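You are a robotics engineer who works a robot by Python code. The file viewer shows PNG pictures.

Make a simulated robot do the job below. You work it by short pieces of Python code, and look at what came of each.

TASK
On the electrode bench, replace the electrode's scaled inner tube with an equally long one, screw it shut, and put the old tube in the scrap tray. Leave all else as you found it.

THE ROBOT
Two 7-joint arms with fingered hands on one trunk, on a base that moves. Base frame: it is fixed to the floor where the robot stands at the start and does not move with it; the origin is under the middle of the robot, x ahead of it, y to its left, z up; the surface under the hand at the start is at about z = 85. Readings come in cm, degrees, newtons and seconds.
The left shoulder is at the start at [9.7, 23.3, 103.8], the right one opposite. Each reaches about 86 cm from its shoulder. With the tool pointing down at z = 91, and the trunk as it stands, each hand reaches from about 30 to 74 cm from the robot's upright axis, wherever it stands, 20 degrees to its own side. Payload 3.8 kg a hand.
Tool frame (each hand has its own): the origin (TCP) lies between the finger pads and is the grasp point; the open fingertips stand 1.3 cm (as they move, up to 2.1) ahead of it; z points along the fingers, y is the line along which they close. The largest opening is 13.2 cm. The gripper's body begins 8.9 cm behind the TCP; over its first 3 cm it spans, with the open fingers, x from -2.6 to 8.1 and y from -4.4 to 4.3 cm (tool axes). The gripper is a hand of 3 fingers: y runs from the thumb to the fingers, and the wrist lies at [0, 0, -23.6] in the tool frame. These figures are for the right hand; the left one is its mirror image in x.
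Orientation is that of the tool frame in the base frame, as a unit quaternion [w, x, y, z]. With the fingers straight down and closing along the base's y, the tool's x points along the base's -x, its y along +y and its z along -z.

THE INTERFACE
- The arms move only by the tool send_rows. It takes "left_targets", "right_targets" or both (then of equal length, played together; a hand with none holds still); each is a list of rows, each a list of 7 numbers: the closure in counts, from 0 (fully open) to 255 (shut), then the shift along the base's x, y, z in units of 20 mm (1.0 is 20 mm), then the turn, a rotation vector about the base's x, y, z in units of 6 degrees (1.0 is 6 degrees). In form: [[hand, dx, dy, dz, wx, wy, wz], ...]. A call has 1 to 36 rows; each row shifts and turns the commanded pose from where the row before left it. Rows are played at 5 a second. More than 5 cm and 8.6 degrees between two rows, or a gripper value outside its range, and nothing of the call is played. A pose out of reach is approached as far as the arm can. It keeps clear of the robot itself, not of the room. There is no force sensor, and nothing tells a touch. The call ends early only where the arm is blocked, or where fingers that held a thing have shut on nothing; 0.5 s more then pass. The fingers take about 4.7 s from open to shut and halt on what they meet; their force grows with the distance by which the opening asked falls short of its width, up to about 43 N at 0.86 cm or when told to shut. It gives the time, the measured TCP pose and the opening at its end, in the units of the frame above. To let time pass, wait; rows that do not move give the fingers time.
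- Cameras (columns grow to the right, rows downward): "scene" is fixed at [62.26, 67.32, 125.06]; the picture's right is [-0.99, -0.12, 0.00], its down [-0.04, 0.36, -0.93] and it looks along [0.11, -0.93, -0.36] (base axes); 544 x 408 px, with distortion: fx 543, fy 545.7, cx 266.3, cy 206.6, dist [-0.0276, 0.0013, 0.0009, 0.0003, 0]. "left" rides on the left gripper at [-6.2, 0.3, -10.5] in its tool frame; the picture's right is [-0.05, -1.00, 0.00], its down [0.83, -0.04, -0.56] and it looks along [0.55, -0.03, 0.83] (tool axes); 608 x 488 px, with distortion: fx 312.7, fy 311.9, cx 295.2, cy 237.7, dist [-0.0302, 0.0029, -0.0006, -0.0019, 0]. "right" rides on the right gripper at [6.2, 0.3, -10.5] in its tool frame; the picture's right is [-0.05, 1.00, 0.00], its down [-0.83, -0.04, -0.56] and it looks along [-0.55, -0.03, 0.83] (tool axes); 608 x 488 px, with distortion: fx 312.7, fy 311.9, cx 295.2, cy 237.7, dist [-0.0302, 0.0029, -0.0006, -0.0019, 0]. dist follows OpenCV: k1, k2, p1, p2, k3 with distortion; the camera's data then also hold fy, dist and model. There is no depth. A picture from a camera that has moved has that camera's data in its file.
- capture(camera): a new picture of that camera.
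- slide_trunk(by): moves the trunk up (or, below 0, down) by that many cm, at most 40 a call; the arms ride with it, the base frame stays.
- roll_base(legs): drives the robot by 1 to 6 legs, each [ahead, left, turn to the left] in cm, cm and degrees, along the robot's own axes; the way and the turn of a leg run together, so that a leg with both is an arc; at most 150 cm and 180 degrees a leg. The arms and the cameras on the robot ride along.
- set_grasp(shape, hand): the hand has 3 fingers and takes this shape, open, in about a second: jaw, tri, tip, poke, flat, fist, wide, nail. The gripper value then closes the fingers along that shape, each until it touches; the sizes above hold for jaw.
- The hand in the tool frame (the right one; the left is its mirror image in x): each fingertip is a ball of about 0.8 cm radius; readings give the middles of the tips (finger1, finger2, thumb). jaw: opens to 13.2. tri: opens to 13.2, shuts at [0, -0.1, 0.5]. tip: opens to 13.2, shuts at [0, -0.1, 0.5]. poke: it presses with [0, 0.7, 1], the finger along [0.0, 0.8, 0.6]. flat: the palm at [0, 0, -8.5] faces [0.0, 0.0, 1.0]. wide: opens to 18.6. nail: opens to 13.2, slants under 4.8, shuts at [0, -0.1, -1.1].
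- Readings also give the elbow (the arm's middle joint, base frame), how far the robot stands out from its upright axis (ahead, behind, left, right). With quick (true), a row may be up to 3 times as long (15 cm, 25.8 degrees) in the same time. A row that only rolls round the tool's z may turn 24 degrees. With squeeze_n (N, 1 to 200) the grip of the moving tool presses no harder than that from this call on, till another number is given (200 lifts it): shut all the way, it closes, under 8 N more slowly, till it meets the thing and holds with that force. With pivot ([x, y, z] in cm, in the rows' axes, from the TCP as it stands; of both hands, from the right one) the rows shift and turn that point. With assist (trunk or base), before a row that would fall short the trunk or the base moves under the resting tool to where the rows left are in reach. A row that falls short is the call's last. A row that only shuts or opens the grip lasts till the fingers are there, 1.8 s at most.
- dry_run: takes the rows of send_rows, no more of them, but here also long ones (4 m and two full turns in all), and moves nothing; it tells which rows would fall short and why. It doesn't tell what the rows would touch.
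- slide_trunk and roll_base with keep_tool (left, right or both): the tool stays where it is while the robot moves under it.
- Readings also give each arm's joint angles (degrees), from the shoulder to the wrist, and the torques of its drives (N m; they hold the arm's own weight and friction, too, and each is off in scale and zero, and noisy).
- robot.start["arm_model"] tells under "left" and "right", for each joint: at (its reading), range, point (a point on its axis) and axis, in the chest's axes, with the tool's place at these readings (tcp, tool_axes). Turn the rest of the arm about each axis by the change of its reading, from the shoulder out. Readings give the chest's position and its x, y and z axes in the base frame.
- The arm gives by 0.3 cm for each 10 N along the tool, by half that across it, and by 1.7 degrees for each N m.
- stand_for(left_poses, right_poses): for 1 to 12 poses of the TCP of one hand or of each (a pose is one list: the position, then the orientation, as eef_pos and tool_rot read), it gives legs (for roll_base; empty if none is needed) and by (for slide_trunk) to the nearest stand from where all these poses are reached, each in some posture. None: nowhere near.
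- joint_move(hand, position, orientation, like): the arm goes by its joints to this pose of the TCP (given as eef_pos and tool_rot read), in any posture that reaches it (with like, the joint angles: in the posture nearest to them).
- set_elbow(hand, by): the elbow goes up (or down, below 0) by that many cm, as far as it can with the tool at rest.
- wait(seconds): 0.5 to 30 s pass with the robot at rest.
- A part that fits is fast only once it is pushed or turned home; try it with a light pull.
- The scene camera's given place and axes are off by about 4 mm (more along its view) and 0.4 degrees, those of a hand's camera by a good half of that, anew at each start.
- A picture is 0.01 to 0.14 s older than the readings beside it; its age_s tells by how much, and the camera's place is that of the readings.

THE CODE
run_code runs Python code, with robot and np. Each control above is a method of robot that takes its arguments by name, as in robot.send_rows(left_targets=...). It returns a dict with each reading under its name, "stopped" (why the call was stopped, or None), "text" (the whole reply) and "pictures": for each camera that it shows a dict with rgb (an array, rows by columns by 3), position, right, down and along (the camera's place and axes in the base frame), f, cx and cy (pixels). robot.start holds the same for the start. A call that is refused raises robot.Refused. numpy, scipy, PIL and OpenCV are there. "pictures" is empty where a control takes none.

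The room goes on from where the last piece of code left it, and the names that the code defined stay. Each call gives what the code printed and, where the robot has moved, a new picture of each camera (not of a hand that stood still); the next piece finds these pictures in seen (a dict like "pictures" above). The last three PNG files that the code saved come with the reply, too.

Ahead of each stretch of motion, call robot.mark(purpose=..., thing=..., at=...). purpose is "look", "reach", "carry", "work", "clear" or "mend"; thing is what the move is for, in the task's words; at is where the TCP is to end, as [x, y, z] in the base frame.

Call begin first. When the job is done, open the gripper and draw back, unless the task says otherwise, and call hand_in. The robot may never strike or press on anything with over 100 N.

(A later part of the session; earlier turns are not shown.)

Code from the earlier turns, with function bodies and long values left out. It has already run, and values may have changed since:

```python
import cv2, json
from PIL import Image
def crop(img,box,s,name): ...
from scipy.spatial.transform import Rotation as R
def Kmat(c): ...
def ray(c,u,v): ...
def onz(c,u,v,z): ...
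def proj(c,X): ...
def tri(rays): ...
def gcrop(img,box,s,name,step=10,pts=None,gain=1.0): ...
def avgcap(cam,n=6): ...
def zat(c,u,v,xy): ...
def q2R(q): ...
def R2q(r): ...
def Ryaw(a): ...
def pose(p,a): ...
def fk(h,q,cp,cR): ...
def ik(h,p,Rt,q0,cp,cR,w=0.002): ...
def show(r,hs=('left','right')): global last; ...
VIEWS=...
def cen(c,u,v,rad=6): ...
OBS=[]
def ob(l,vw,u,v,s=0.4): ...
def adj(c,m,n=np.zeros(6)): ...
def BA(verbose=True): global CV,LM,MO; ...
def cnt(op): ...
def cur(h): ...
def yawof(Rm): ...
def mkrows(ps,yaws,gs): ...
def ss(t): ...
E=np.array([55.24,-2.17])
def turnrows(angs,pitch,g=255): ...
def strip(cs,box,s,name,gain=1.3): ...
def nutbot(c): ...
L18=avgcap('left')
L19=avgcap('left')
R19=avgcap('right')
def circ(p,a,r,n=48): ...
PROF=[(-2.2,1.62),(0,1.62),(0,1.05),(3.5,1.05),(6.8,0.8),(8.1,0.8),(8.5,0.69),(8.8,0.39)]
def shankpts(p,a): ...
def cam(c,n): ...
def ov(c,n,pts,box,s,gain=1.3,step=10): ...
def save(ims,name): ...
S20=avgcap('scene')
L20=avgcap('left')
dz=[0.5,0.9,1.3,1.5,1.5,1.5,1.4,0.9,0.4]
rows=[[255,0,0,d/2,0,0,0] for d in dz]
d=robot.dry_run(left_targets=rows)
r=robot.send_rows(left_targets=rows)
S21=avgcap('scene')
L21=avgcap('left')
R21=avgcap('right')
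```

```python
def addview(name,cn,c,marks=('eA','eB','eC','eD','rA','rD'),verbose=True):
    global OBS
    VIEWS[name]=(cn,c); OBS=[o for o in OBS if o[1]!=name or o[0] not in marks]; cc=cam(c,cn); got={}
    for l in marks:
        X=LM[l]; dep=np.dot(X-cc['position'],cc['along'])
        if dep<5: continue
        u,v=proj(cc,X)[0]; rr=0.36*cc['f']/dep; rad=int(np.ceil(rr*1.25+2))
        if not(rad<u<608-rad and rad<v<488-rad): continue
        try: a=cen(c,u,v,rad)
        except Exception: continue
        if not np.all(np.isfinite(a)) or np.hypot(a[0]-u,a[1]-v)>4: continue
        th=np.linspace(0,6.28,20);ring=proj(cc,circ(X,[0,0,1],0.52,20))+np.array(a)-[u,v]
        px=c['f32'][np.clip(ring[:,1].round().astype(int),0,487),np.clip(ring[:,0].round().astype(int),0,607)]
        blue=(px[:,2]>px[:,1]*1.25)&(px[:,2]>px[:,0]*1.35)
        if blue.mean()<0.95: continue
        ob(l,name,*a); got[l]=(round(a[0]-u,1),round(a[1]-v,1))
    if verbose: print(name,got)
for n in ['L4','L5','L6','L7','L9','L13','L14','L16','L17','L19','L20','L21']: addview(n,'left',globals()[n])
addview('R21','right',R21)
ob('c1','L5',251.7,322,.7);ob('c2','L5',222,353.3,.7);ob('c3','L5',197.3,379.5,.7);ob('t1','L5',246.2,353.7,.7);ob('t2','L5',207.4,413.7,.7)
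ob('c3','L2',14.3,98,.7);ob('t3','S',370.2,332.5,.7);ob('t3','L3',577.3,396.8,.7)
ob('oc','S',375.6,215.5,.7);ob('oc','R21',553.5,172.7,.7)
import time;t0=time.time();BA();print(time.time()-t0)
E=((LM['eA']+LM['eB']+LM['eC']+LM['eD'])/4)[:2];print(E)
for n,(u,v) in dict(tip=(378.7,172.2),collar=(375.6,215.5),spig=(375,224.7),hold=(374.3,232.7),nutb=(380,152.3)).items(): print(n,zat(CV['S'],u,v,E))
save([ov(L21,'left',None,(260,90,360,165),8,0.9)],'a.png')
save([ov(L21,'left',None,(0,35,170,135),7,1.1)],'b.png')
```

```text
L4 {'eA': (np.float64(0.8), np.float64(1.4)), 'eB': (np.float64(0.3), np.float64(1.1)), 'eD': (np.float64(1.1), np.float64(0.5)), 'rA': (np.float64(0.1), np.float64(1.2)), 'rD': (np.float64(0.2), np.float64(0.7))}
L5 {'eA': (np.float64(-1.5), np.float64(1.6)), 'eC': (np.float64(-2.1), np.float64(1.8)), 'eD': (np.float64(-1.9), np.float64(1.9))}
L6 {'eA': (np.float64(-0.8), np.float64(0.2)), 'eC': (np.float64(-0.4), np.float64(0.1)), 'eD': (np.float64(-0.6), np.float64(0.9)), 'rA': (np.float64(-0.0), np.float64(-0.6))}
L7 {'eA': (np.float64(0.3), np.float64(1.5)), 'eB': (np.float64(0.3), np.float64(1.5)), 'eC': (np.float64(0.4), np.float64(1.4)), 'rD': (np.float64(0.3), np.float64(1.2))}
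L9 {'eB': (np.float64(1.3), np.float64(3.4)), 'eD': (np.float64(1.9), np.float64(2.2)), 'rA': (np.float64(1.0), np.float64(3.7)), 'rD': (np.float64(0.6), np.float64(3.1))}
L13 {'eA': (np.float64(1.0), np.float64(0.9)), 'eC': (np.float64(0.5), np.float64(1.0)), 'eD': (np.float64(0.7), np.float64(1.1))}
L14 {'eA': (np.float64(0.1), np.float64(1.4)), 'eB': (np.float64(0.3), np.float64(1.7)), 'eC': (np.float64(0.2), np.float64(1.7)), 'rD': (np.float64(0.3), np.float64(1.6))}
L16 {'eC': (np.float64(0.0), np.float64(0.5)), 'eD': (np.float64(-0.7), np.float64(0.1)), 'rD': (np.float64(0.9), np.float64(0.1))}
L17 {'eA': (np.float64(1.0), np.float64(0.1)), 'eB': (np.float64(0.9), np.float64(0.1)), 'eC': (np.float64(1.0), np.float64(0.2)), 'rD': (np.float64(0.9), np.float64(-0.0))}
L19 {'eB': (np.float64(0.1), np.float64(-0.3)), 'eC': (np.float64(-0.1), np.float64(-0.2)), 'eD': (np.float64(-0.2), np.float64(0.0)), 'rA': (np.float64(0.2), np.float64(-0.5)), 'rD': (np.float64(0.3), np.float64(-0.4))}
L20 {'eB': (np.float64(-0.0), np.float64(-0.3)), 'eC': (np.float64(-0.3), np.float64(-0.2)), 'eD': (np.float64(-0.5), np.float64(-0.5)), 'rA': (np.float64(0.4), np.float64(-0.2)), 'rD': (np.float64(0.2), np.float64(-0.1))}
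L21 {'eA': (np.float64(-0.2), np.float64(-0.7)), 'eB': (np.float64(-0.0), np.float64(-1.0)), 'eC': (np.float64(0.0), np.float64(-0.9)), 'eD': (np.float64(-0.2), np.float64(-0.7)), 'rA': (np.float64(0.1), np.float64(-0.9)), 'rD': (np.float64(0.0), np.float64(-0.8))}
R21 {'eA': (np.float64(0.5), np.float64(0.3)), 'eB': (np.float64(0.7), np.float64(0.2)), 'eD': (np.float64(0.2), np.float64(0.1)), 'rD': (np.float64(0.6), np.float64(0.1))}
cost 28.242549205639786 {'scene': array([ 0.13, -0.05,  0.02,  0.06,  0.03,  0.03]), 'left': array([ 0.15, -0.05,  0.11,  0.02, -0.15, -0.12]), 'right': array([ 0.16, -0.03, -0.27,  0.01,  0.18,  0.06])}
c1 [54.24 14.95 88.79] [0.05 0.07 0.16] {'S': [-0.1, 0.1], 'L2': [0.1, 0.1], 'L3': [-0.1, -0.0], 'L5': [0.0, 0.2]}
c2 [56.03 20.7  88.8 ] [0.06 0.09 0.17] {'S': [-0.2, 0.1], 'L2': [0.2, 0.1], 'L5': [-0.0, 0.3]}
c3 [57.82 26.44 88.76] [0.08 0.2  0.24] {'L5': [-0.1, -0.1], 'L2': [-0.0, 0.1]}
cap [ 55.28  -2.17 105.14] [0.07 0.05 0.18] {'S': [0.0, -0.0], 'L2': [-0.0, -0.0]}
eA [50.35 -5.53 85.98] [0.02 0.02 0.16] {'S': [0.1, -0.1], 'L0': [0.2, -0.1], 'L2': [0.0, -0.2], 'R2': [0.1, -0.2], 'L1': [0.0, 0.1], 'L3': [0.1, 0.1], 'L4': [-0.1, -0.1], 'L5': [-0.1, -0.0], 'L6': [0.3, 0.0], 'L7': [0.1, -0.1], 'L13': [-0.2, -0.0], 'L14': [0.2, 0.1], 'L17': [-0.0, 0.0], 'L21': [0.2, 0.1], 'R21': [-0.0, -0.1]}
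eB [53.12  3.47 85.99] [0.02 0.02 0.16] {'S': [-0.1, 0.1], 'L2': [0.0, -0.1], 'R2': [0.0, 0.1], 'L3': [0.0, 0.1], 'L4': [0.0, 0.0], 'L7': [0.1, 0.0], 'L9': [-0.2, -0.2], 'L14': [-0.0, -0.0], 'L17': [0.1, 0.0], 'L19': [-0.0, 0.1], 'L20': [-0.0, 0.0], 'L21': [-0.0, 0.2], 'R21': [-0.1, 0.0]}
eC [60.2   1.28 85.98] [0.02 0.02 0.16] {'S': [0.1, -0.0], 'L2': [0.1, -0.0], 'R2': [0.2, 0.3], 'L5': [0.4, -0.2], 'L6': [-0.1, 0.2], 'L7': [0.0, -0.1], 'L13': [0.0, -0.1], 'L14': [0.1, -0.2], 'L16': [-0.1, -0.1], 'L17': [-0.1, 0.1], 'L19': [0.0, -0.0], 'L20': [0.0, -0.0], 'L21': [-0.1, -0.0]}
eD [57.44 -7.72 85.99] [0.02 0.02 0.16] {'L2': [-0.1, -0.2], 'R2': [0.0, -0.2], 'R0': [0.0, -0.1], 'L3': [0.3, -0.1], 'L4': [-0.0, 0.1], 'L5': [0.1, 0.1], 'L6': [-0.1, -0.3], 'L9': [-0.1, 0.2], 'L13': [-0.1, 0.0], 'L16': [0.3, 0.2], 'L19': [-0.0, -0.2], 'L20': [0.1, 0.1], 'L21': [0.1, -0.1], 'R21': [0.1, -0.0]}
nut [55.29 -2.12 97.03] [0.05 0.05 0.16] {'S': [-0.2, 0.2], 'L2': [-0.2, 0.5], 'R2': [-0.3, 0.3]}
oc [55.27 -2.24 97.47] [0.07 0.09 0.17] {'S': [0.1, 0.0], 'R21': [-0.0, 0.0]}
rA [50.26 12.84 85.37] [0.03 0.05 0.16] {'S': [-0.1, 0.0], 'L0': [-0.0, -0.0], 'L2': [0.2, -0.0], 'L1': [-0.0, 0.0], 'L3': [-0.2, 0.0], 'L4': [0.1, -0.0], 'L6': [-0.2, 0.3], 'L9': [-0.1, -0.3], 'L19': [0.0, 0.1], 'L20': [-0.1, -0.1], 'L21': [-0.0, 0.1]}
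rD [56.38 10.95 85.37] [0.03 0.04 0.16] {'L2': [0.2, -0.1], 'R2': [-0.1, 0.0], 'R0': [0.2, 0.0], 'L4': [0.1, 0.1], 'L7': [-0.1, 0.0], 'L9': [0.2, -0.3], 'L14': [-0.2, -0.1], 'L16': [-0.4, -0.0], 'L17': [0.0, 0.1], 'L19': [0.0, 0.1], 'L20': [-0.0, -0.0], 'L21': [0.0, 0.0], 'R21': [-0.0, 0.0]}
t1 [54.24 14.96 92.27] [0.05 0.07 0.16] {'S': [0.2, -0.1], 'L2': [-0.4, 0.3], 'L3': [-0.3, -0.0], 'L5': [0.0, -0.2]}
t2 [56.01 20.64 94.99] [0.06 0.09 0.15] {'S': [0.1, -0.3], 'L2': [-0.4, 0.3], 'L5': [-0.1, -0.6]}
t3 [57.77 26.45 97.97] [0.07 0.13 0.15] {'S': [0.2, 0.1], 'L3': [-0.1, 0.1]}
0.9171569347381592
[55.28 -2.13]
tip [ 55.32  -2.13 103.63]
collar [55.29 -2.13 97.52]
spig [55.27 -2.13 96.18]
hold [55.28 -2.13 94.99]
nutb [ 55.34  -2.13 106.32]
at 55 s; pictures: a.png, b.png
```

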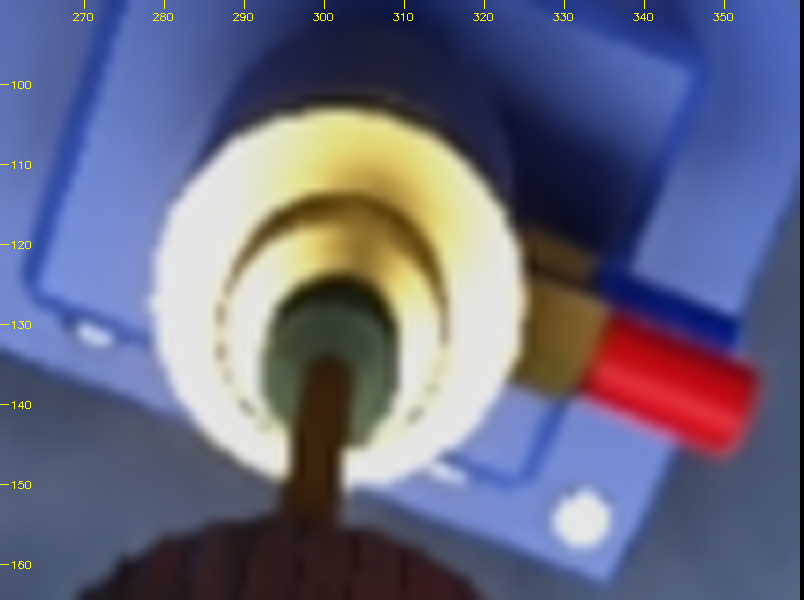

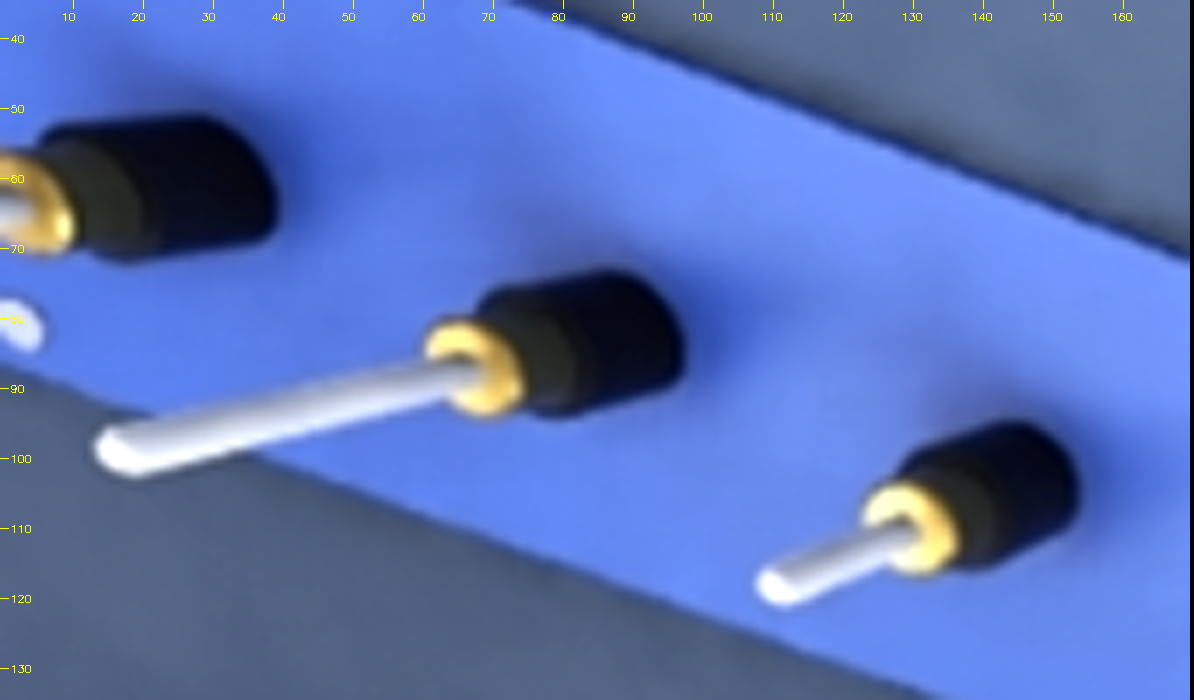

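```python
PARK=np.array([65.,7.,88.5])
p0,_=cur('left');N=15;t=np.linspace(0,1,N+1)
ps=np.c_[p0[0]+(PARK[0]-p0[0])*ss(t/0.65),p0[1]+(PARK[1]-p0[1])*ss(t/0.65),p0[2]+(PARK[2]+0.25-p0[2])*ss((t-0.2)/0.8)]
rows=mkrows(ps,0*t,255+0*t)+[[255,0,0,-0.125,0,0,0]]
d=robot.dry_run(left_targets=rows);print(d['text'])
if 'every row' in d['text']:
    robot.mark(purpose='carry',thing="electrode's shank (stand it on the bench)",at=PARK.tolist())
    r=robot.send_rows(left_targets=rows);show(r)
    S22=avgcap('scene'); L22=avgcap('left');R22=avgcap('right');st22=r
    save([ov(L22,'left',None,(215,130,355,440),3.5),ov(S22,'scene',np.vstack([circ([65,7.2,85.03],[0,0,1],1.62)]),(265,220,335,345),8)],'a.png')
```

```text
every row is in reach
left fingertips at the last pose, as now bent (base frame): [[66.2, 8.6, 87.9], [63.8, 8.7, 87.9], [65.0, 5.4, 88.0]]
t 58.2 stopped: None
left [64.9, 7.04, 88.45] yaw 0.3 ztilt [-0.01  3.09] open 1.54 tips [[-1.18, 1.57, 0.57], [1.18, 1.69, 0.57], [0.08, -1.65, 0.28]]
   q [103.9, 43.0, -82.3, 90.0, -88.0, 84.0, -20.6] tau [17.38, 4.14, 5.5, 1.39, -0.18, -0.29, 0.11] elbow [51.22, 32.17, 116.68]
right [49.91, -25.54, 113.0] yaw 0.1 ztilt [ 0.11 -0.11] open 13.19 tips [[1.19, 7.5, 0.55], [-1.23, 7.41, 0.52], [0.03, -7.51, 0.4]]
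   q [98.5, 81.8, -37.4, 118.9, 119.2, -115.1, -20.2] tau [10.05, 3.43, 4.62, -2.39, 0.11, -0.01, -0.03] elbow [38.42, -49.47, 122.73]
base [14.13, 0.24, -0.2] chest [15.92, 0.0, 114.11] [0.9526, -0.0013, -0.3043] [-43.8, 4.4]
at 58 s; pictures: scene, left, a.png
```

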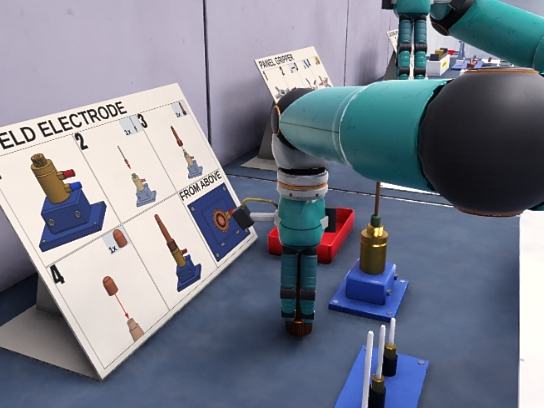

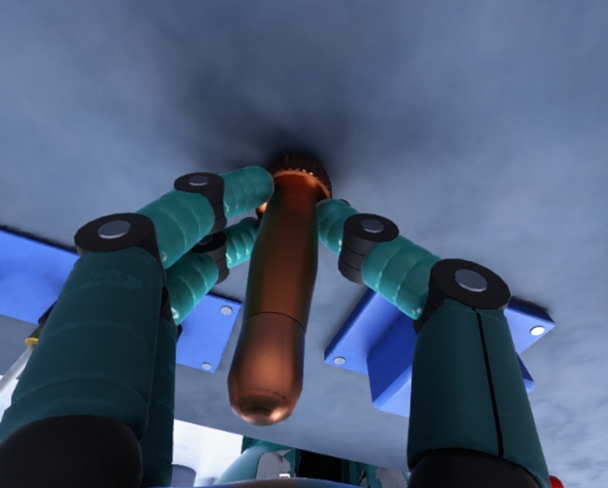

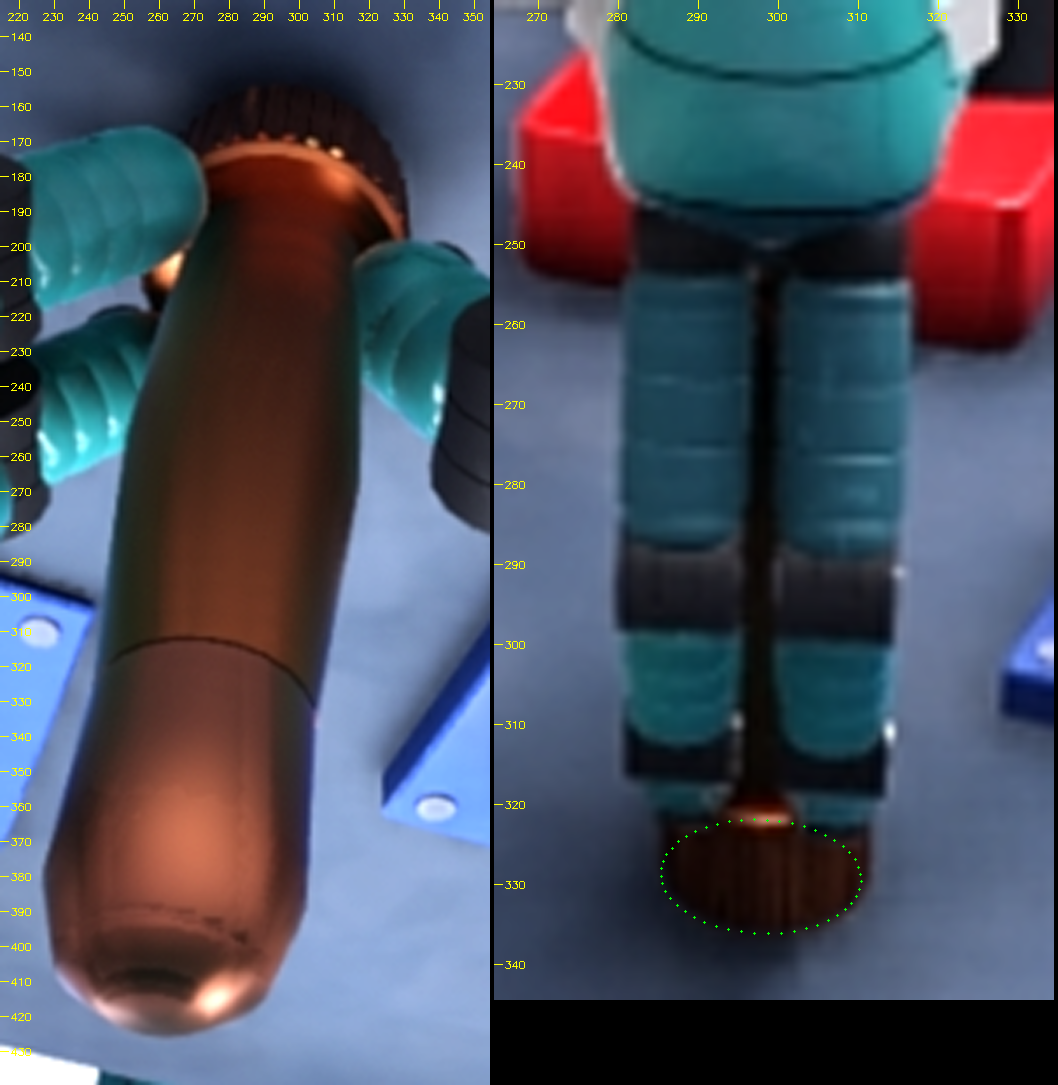

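```python
CMD={'left':[PARK.copy()+[-0.05,0,0],R.from_euler('x',3.3,degrees=True)*Ryaw(0.1)],'right':[np.array([49.9,-25.55,113.0]),Ryaw(0.1)]}
def rowsfor(h,ps,Rs,gs):
    p,Rm=CMD[h];rows=[]
    for pi,Ri,g in zip(ps,Rs,gs):
        rows.append([float(g),*map(float,(np.array(pi)-p)/2),*map(float,np.degrees((Ri*Rm.inv()).as_rotvec())/6)]);p,Rm=np.array(pi),Ri
    return rows
def go(dry=True,showh=None,**kw):
    extra={k:kw.pop(k) for k in list(kw) if k not in('left','right')}
    a={h+'_targets':rowsfor(h,*v) for h,v in kw.items()}
    if dry:
        d=robot.dry_run(**a)
        if 'fall short' in d['text']: print(d['text']); return None
    r=robot.send_rows(**a,**extra)
    for h,v in kw.items(): CMD[h]=[np.array(v[0][-1],float),v[1][-1]]
    show(r,showh or list(kw))
    for h in kw: print('   cmd',h,CMD[h][0],'err',np.array(r[h+'_eef_pos'])-CMD[h][0])
    if r['stopped']: print(r['text'])
    return r
robot.mark(purpose='clear',thing="electrode's shank",at=[65,7,99.5])
pl,Rl=CMD['left']
zs=[0,0.6,2.0,4.2,6.8,9.2,11]
r=go(left=([pl+[0,0.2*min(1,z/4),z] for z in zs],[R.from_euler('x',3.3*(1-z/11),degrees=True)*Ryaw(0) for z in zs],[cnt(5.0)]*len(zs)))
S23=avgcap('scene'); L23=avgcap('left');st23=r
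robot.mark(purpose='reach',thing="scaled inner tube",at=[55.28,-2.13,97.4])
r=robot.set_grasp(shape='tri',hand='right');show(r,['right'])
```

```text
t 60.1 stopped: None
left [65.0, 7.18, 99.4] yaw 0.1 ztilt [-0.    0.23] open 5.03 tips [[-1.18, 3.32, 0.5], [1.18, 3.27, 0.45], [-0.04, -3.35, 0.43]]
   q [111.5, 47.7, -75.4, 90.1, -79.4, 91.9, -23.0] tau [17.95, 3.34, 5.85, 0.09, -0.07, -0.05, 0.1] elbow [50.88, 33.33, 121.76]
base [14.13, 0.23, -0.2] chest [15.93, -0.01, 114.1] [0.9525, -0.0013, -0.3046] [-43.8, 4.4]
   cmd left [64.95  7.2  99.5 ] err [ 0.05 -0.02 -0.1 ]
t 61.0 stopped: None
right [49.91, -25.54, 112.99] yaw 0.1 ztilt [ 0.11 -0.11] open 13.19 tips [[1.19, 7.5, 0.55], [-1.23, 7.41, 0.52], [0.03, -7.51, 0.4]]
   q [98.5, 81.8, -37.4, 118.9, 119.2, -115.1, -20.2] tau [10.53, 3.72, 4.7, -2.43, 0.12, -0.01, -0.01] elbow [38.42, -49.47, 122.73]
base [14.13, 0.23, -0.2] chest [15.93, -0.01, 114.1] [0.9525, -0.0013, -0.3046] [-43.8, 4.4]
at 61 s; pictures: scene, left
```

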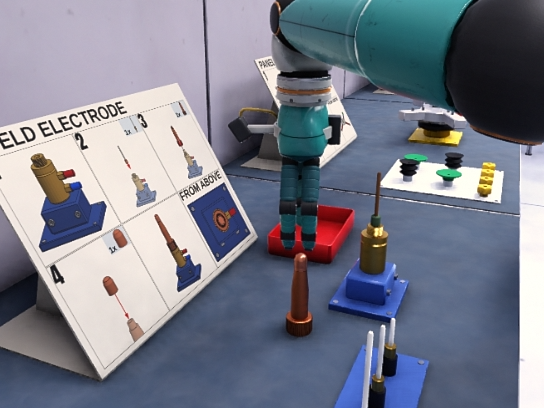

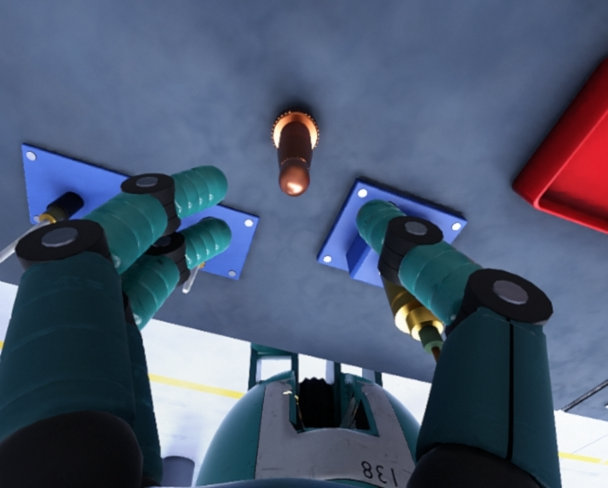

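```python
T2=LM['c2'][:2].copy()
N=18;t=np.linspace(0,1,N+1)[1:]
def arc(p0,p1,t,h=(0,1),v=(0,1)):
    a=ss((t-h[0])/(h[1]-h[0]));b=ss((t-v[0])/(v[1]-v[0]));p0=np.array(p0,float);p1=np.array(p1,float)
    return np.c_[p0[0]+(p1[0]-p0[0])*a,p0[1]+(p1[1]-p0[1])*a,p0[2]+(p1[2]-p0[2])*b]
def ramp(t,e=0.15):
    t=np.clip(t,0,1);v=1/(1-e)
    return np.where(t<e,v*t*t/(2*e),np.where(t>1-e,1-v*(1-t)**2/(2*e),v*(t-e/2)))
lp=arc(CMD['left'][0],[*T2,101.5],t,(0,0.7),(0,0.35))
rp=arc(CMD['right'][0],[*E,100.0],t,(0,0.7),(0.4,1))
r=go(left=(lp,[Ryaw(-107*a) for a in ramp(t)],[cnt(5.0)]*N),right=(rp,[Ryaw(0)]*N,cnt(4.0)*t))
if r:
    S24=avgcap('scene'); L24=avgcap('left');R24=avgcap('right');st24=r
    addview('L23','left',L23);addview('L24','left',L24);addview('R24','right',R24)
    save([ov(R24,'right',np.vstack([circ([*E,97.5],[0,0,1],0.62),circ([*E,103.65],[0,0,1],0.25,16),circ([*E,96.18],[0,0,1],1.1)]),(220,110,370,300),5)],'a.png')
```

```text
t 65.0 stopped: None
left [55.98, 20.78, 101.47] yaw -106.8 ztilt [0. 0.] open 5.03 tips [[-1.18, 3.32, 0.5], [1.18, 3.27, 0.45], [-0.04, -3.35, 0.43]]
   q [101.7, 75.6, -64.4, 118.2, -75.3, 94.8, -129.6] tau [13.58, 3.37, 5.07, 0.02, -0.17, -0.13, 0.26] elbow [41.93, 46.92, 121.97]
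right [55.41, -2.23, 99.98] yaw 0.1 ztilt [ 0.11 -0.11] open 3.9 tips [[1.21, 2.57, 0.48], [-1.19, 2.68, 0.51], [0.04, -2.61, 0.3]]
   q [112.4, 44.7, -71.9, 106.8, 102.0, -91.8, -2.9] tau [15.09, 3.33, 6.02, -1.54, 0.05, 0.06, -0.06] elbow [51.26, -31.57, 121.91]
base [14.13, 0.23, -0.2] chest [15.83, 0.02, 114.32] [0.9534, -0.0013, -0.3018] [-43.8, 4.4]
   cmd left [ 56.03  20.7  101.5 ] err [-0.05  0.08 -0.03]
   cmd right [ 55.28  -2.13 100.  ] err [ 0.13 -0.1  -0.02]
L23 {'eB': (np.float64(0.5), np.float64(0.7)), 'eC': (np.float64(0.6), np.float64(1.2)), 'eD': (np.float64(0.1), np.float64(1.2)), 'rA': (np.float64(0.5), np.float64(2.8)), 'rD': (np.float64(1.1), np.float64(0.9))}
L24 {}
R24 {'eA': (np.float64(-0.5), np.float64(0.2)), 'eB': (np.float64(-1.0), np.float64(-0.1)), 'rA': (np.float64(-1.0), np.float64(-0.5)), 'rD': (np.float64(-0.9), np.float64(-0.4))}
at 65 s; pictures: scene, right, left, a.png
```

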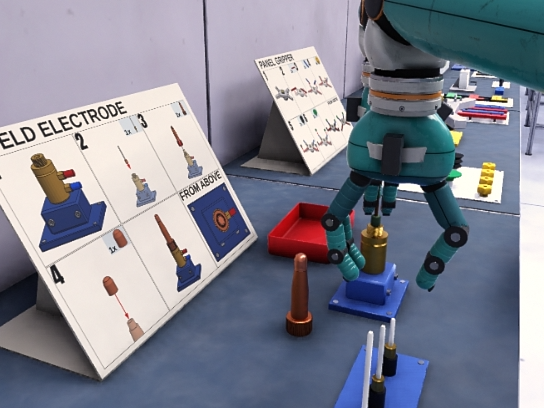

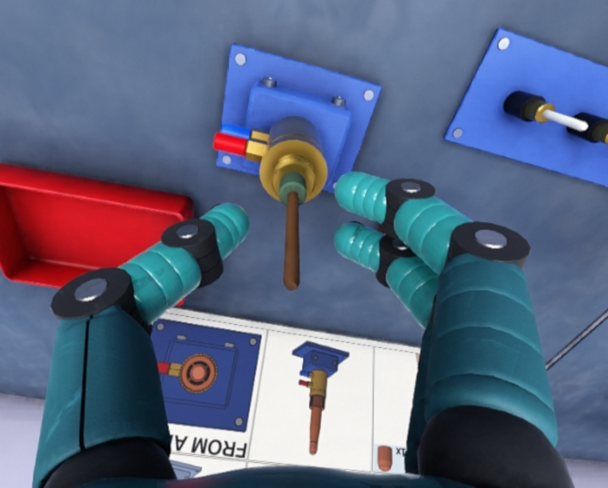

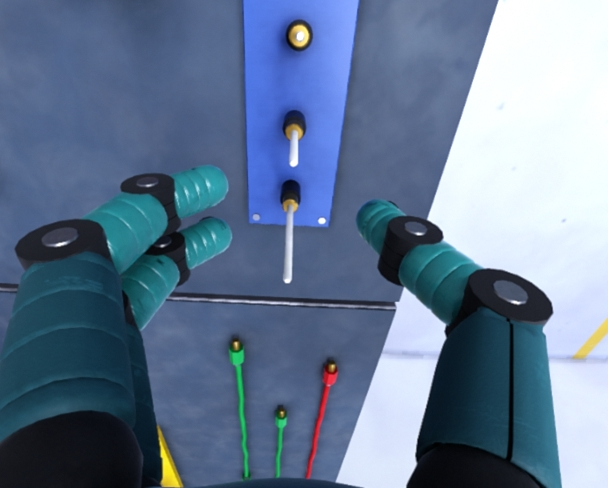

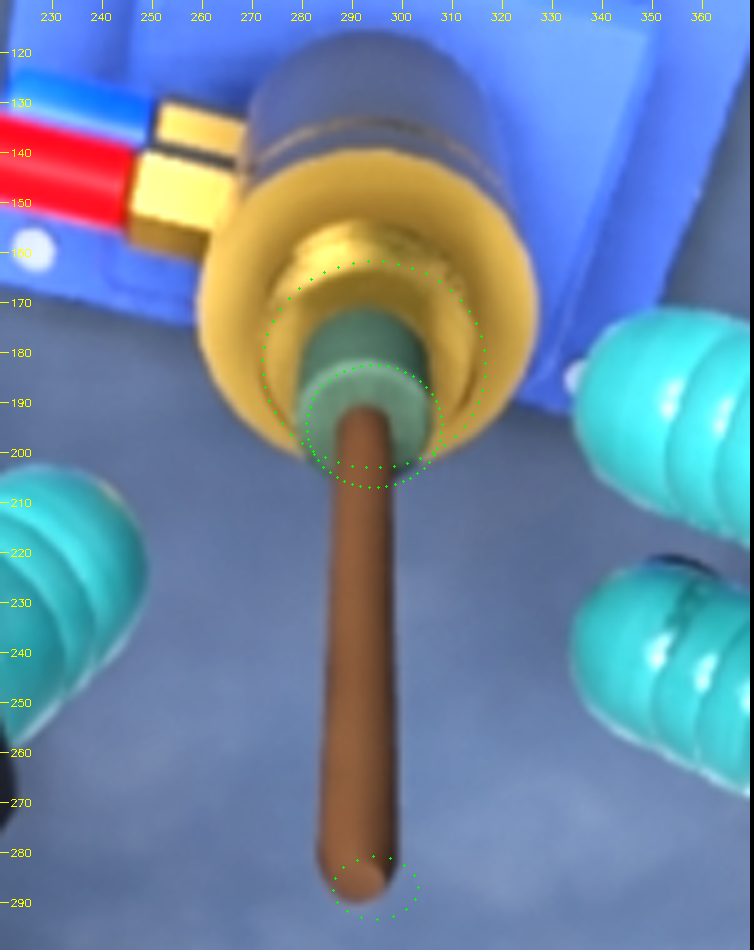

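```python
N=4;t=np.linspace(0,1,N+1)[1:]
pg=np.array([E[0]-0.13,E[1]-0.15,97.52])
rp=list(arc(CMD['right'][0],pg,t))+[pg]
r=go(right=(rp,[Ryaw(0)]*(N+1),[cnt(2.4)]*N+[255]),squeeze_n=20)
S25=avgcap('scene'); R25=avgcap('right');st25=r
save([ov(R25,'right',None,(210,140,380,370),4.5),ov(S25,'scene',None,(350,170,400,260),10)],'a.png')
```

```text
t 67.4 stopped: None
right [55.37, -2.32, 97.43] yaw 0.0 ztilt [0.23 0.11] open 0.16 tips [[1.18, 0.99, 0.61], [-1.28, 0.94, 0.61], [-0.01, -1.07, 0.43]]
   q [110.1, 44.4, -73.2, 108.1, 99.2, -89.9, -2.2] tau [14.68, 4.51, 6.0, -0.67, 0.28, -0.4, -0.06] elbow [51.31, -31.77, 120.98]
base [14.14, 0.24, -0.2] chest [15.86, 0.05, 114.32] [0.9533, -0.0013, -0.3022] [-43.8, 4.4]
   cmd right [55.15 -2.28 97.52] err [ 0.22 -0.04 -0.09]
at 67 s; pictures: scene, right, a.png
```

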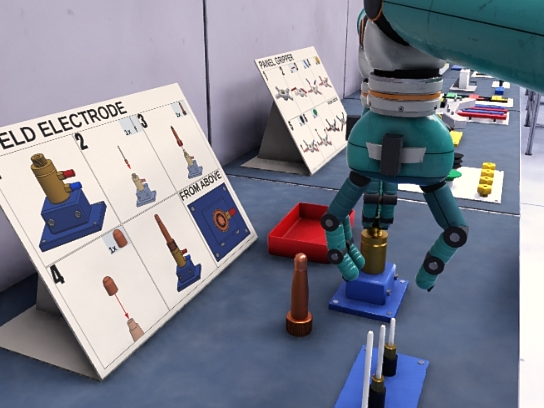

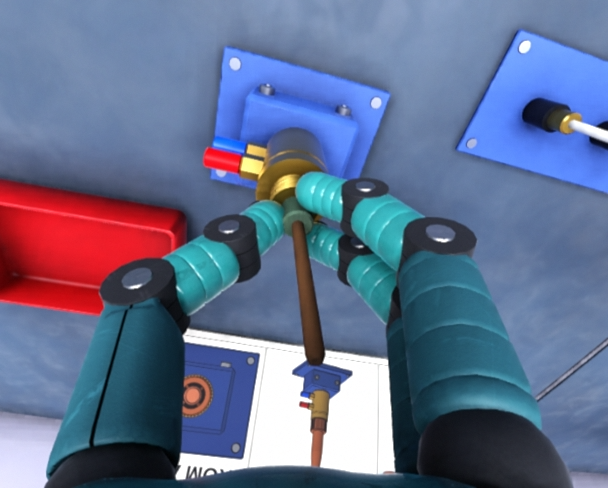

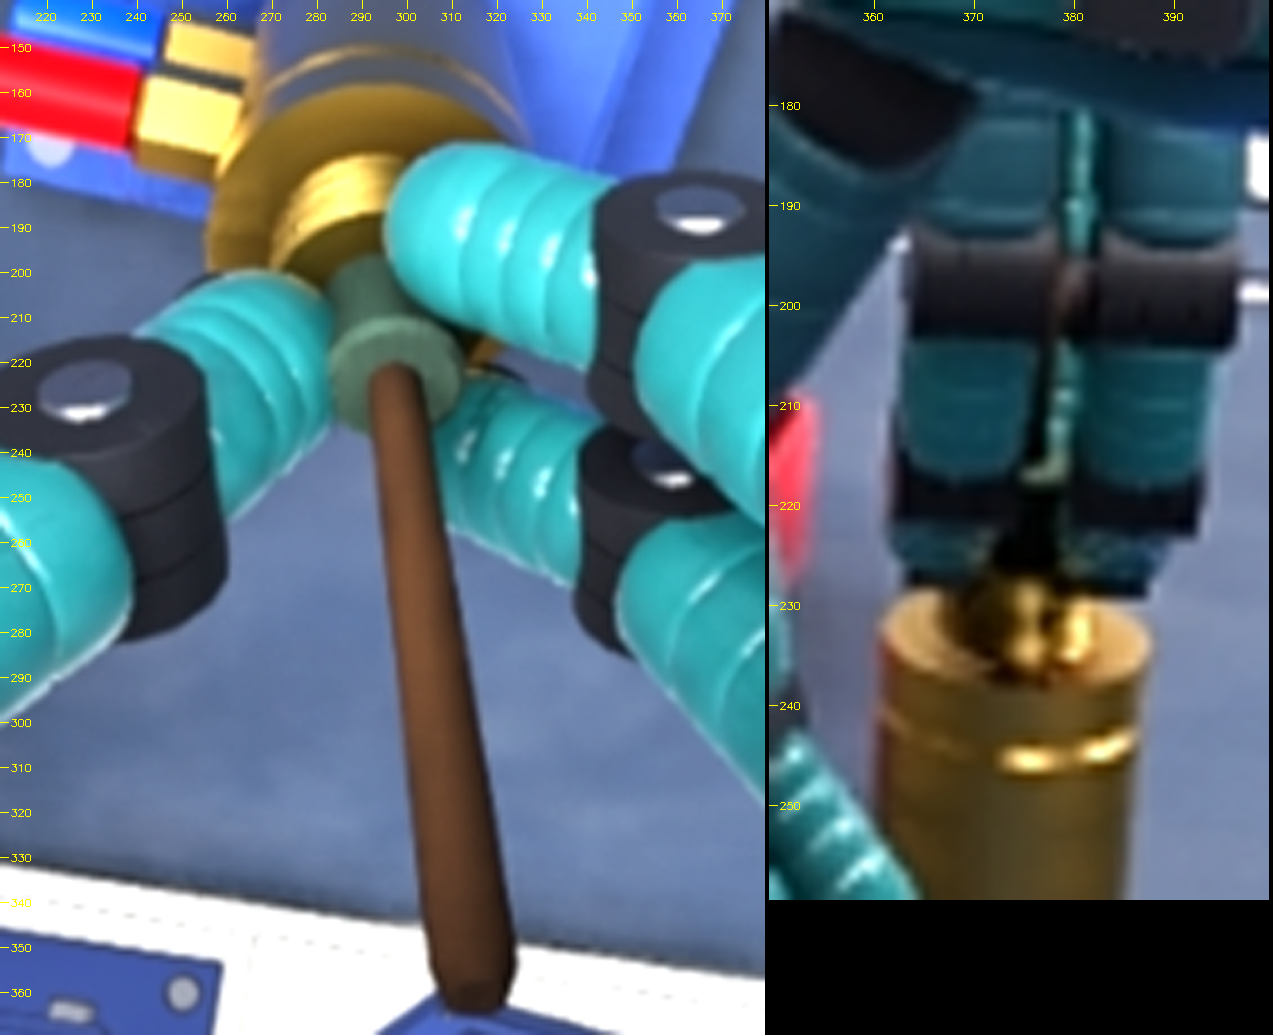

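```python
print(proj(cam(R25,'right'),[[*E,97.5],[*E,103.63]]))
robot.mark(purpose='work',thing="scaled inner tube (pull it out)",at=[55.2,-2.4,102])
p0,R0_=CMD['right']
zs=[0.1,0.35,0.7];tl=[2,3.5,3.5]
r=go(right=([p0+[0.03,-0.06*a/3.5,z] for z,a in zip(zs,tl)],[R.from_euler('x',a,degrees=True)*R0_ for a in tl],[255]*3))
S26=avgcap('scene'); R26=avgcap('right');st26=r
save([ov(R26,'right',None,(210,140,380,370),4.5),ov(S26,'scene',None,(350,170,400,260),10)],'a.png')
```

```text
[[294.75 219.62]
 [295.41 351.62]]
t 68.5 stopped: None
right [55.34, -2.54, 98.13] yaw 0.0 ztilt [0.11 3.67] open 0.04 tips [[1.21, 0.91, 0.66], [-1.2, 0.01, 0.23], [0.04, -0.71, 0.27]]
   q [108.8, 46.9, -71.3, 109.7, 99.6, -87.9, -3.2] tau [15.97, 2.44, 6.82, -1.11, 0.44, 0.35, -0.06] elbow [50.98, -33.5, 120.74]
base [14.13, 0.23, -0.2] chest [15.85, 0.0, 114.33] [0.9534, -0.0013, -0.3018] [-43.8, 4.4]
   cmd right [55.18 -2.34 98.22] err [ 0.16 -0.2  -0.09]
at 68 s; pictures: scene, right, a.png
```

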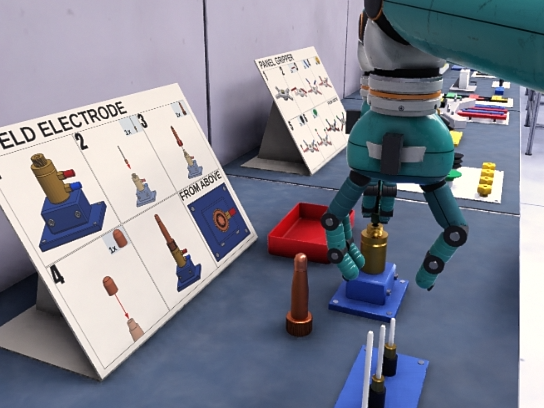

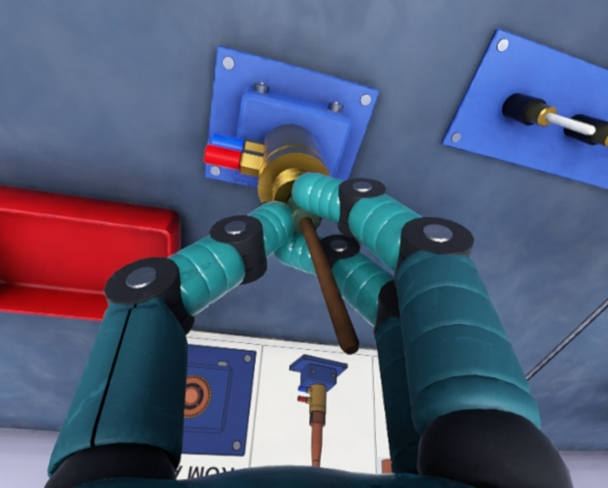

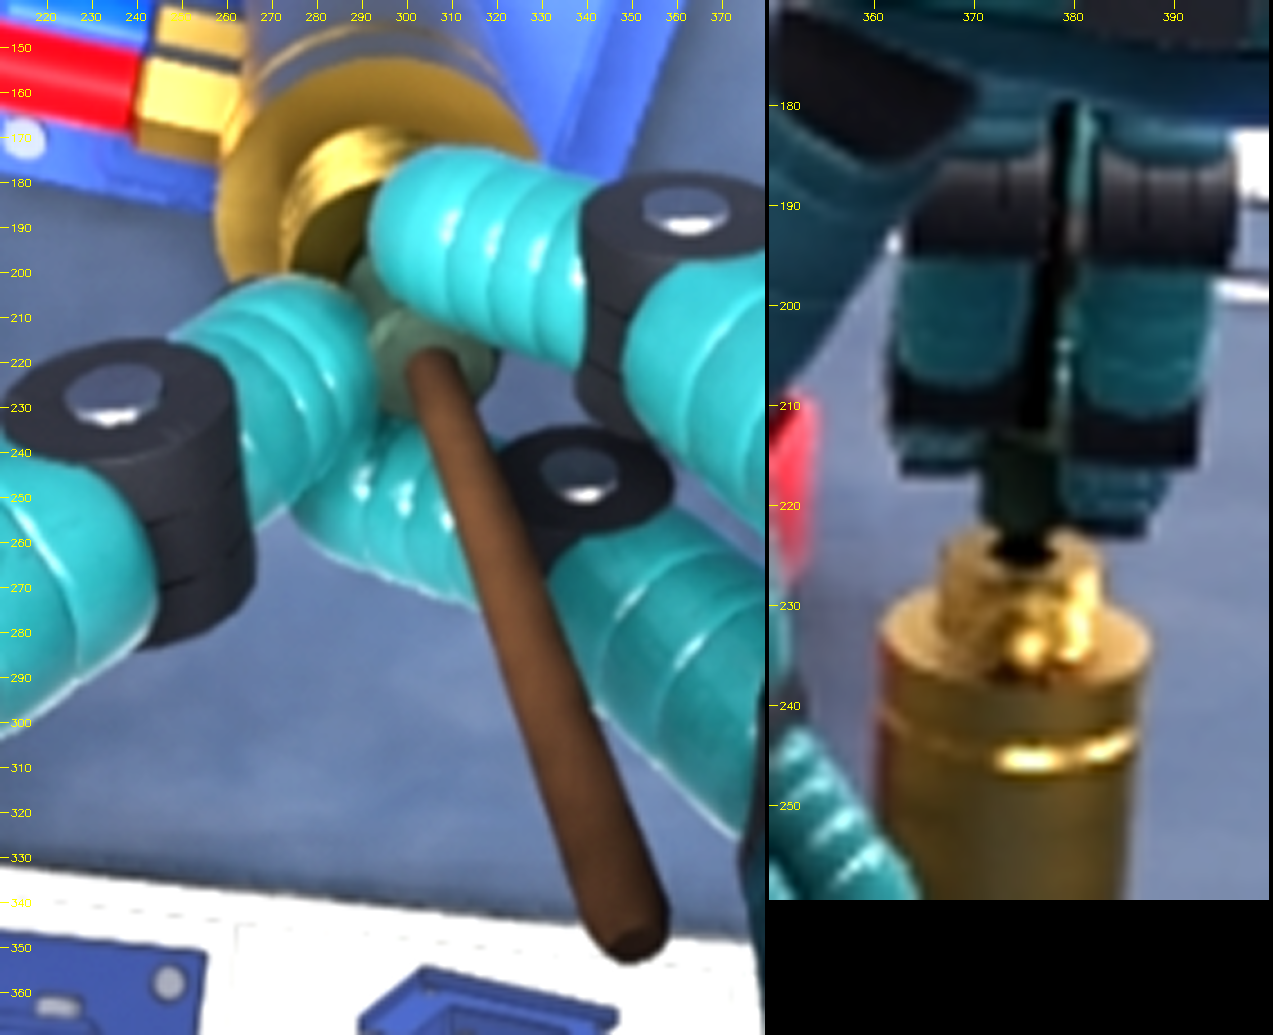

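```python
pg=np.array([E[0]+0.6-0.12,E[1]+0.08,97.6])
robot.mark(purpose='mend',thing="scaled inner tube (grip anew)",at=pg.tolist())
p0,_=CMD['right']
p1=np.array([p0[0],p0[1],97.85])
r=go(right=([p1,p1,(p1+pg)/2,pg],[R.from_euler('x',a,degrees=True)*Ryaw(0) for a in(3.5,3.5,1.7,0)],[255,cnt(2.6),cnt(2.6),cnt(2.6)]))
S27=avgcap('scene'); R27=avgcap('right');st27=r
addview('R27','right',R27)
save([ov(R27,'right',np.vstack([circ([*E,97.5],[0,0,1],0.6),circ([*E,103.63],[0,0,1],0.22,16)]),(210,140,380,390),4.2),ov(S27,'scene',None,(350,170,400,260),10)],'a.png')
```

```text
t 70.4 stopped: None
right [55.88, -2.14, 97.58] yaw 0.0 ztilt [0.11 0.11] open 2.61 tips [[1.15, 2.16, 0.47], [-1.09, 2.09, 0.5], [-0.01, -2.12, 0.4]]
   q [109.9, 43.8, -73.0, 106.6, 98.9, -90.2, -3.2] tau [16.24, 3.82, 6.43, -1.08, 0.12, -0.01, 0.01] elbow [51.24, -31.64, 120.4]
base [14.13, 0.23, -0.2] chest [15.84, 0.02, 114.32] [0.9533, -0.0013, -0.3019] [-43.8, 4.4]
   cmd right [55.76 -2.05 97.6 ] err [ 0.12 -0.09 -0.02]
R27 {'eA': (np.float64(1.6), np.float64(1.1)), 'eB': (np.float64(1.6), np.float64(0.9)), 'rA': (np.float64(2.4), np.float64(0.3)), 'rD': (np.float64(1.8), np.float64(0.6))}
at 70 s; pictures: scene, right, a.png
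```

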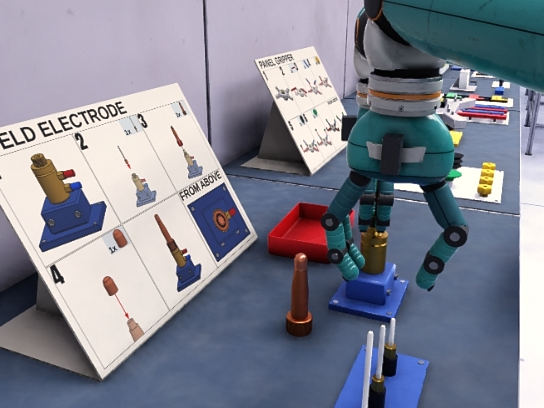

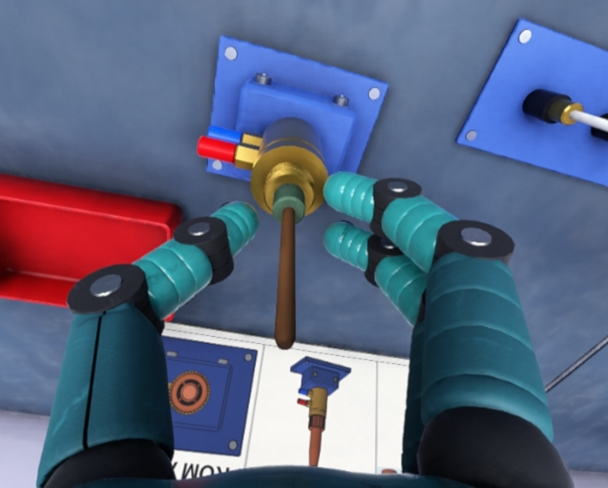

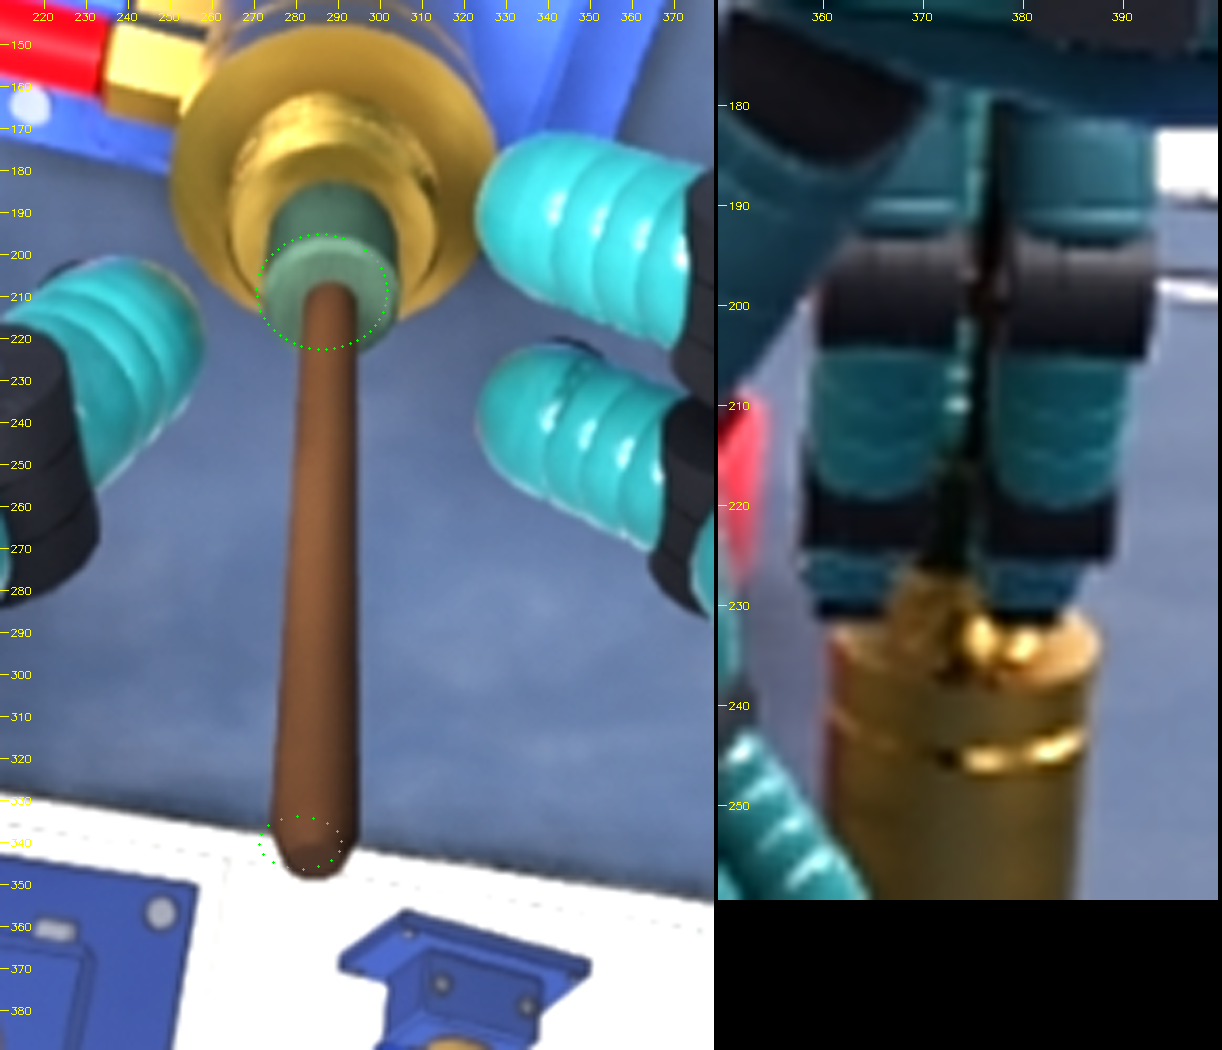

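```python
r=go(right=([pg],[Ryaw(0)],[255]),squeeze_n=10)
S28=avgcap('scene'); R28=avgcap('right');st28=r
save([ov(R28,'right',np.vstack([circ([*E,97.5],[0,0,1],0.6),circ([*E,103.63],[0,0,1],0.22,16)]),(210,140,380,390),4.2),ov(S28,'scene',None,(350,170,400,260),10)],'a.png')
```

```text
t 72.2 stopped: None
right [55.8, -2.09, 97.6] yaw 0.0 ztilt [0.23 0.11] open 0.22 tips [[1.13, 1.19, 0.54], [-1.22, 0.1, 0.24], [-0.01, -1.06, 0.36]]
   q [109.9, 43.9, -73.0, 106.6, 99.0, -90.2, -3.3] tau [15.26, 3.16, 6.65, -0.76, 0.41, 0.48, -0.04] elbow [51.21, -31.71, 120.6]
base [14.13, 0.23, -0.2] chest [15.85, -0.01, 114.32] [0.9533, -0.0013, -0.302] [-43.8, 4.4]
   cmd right [55.76 -2.05 97.6 ] err [ 0.04 -0.04  0.  ]
at 72 s; pictures: scene, right, a.png
```

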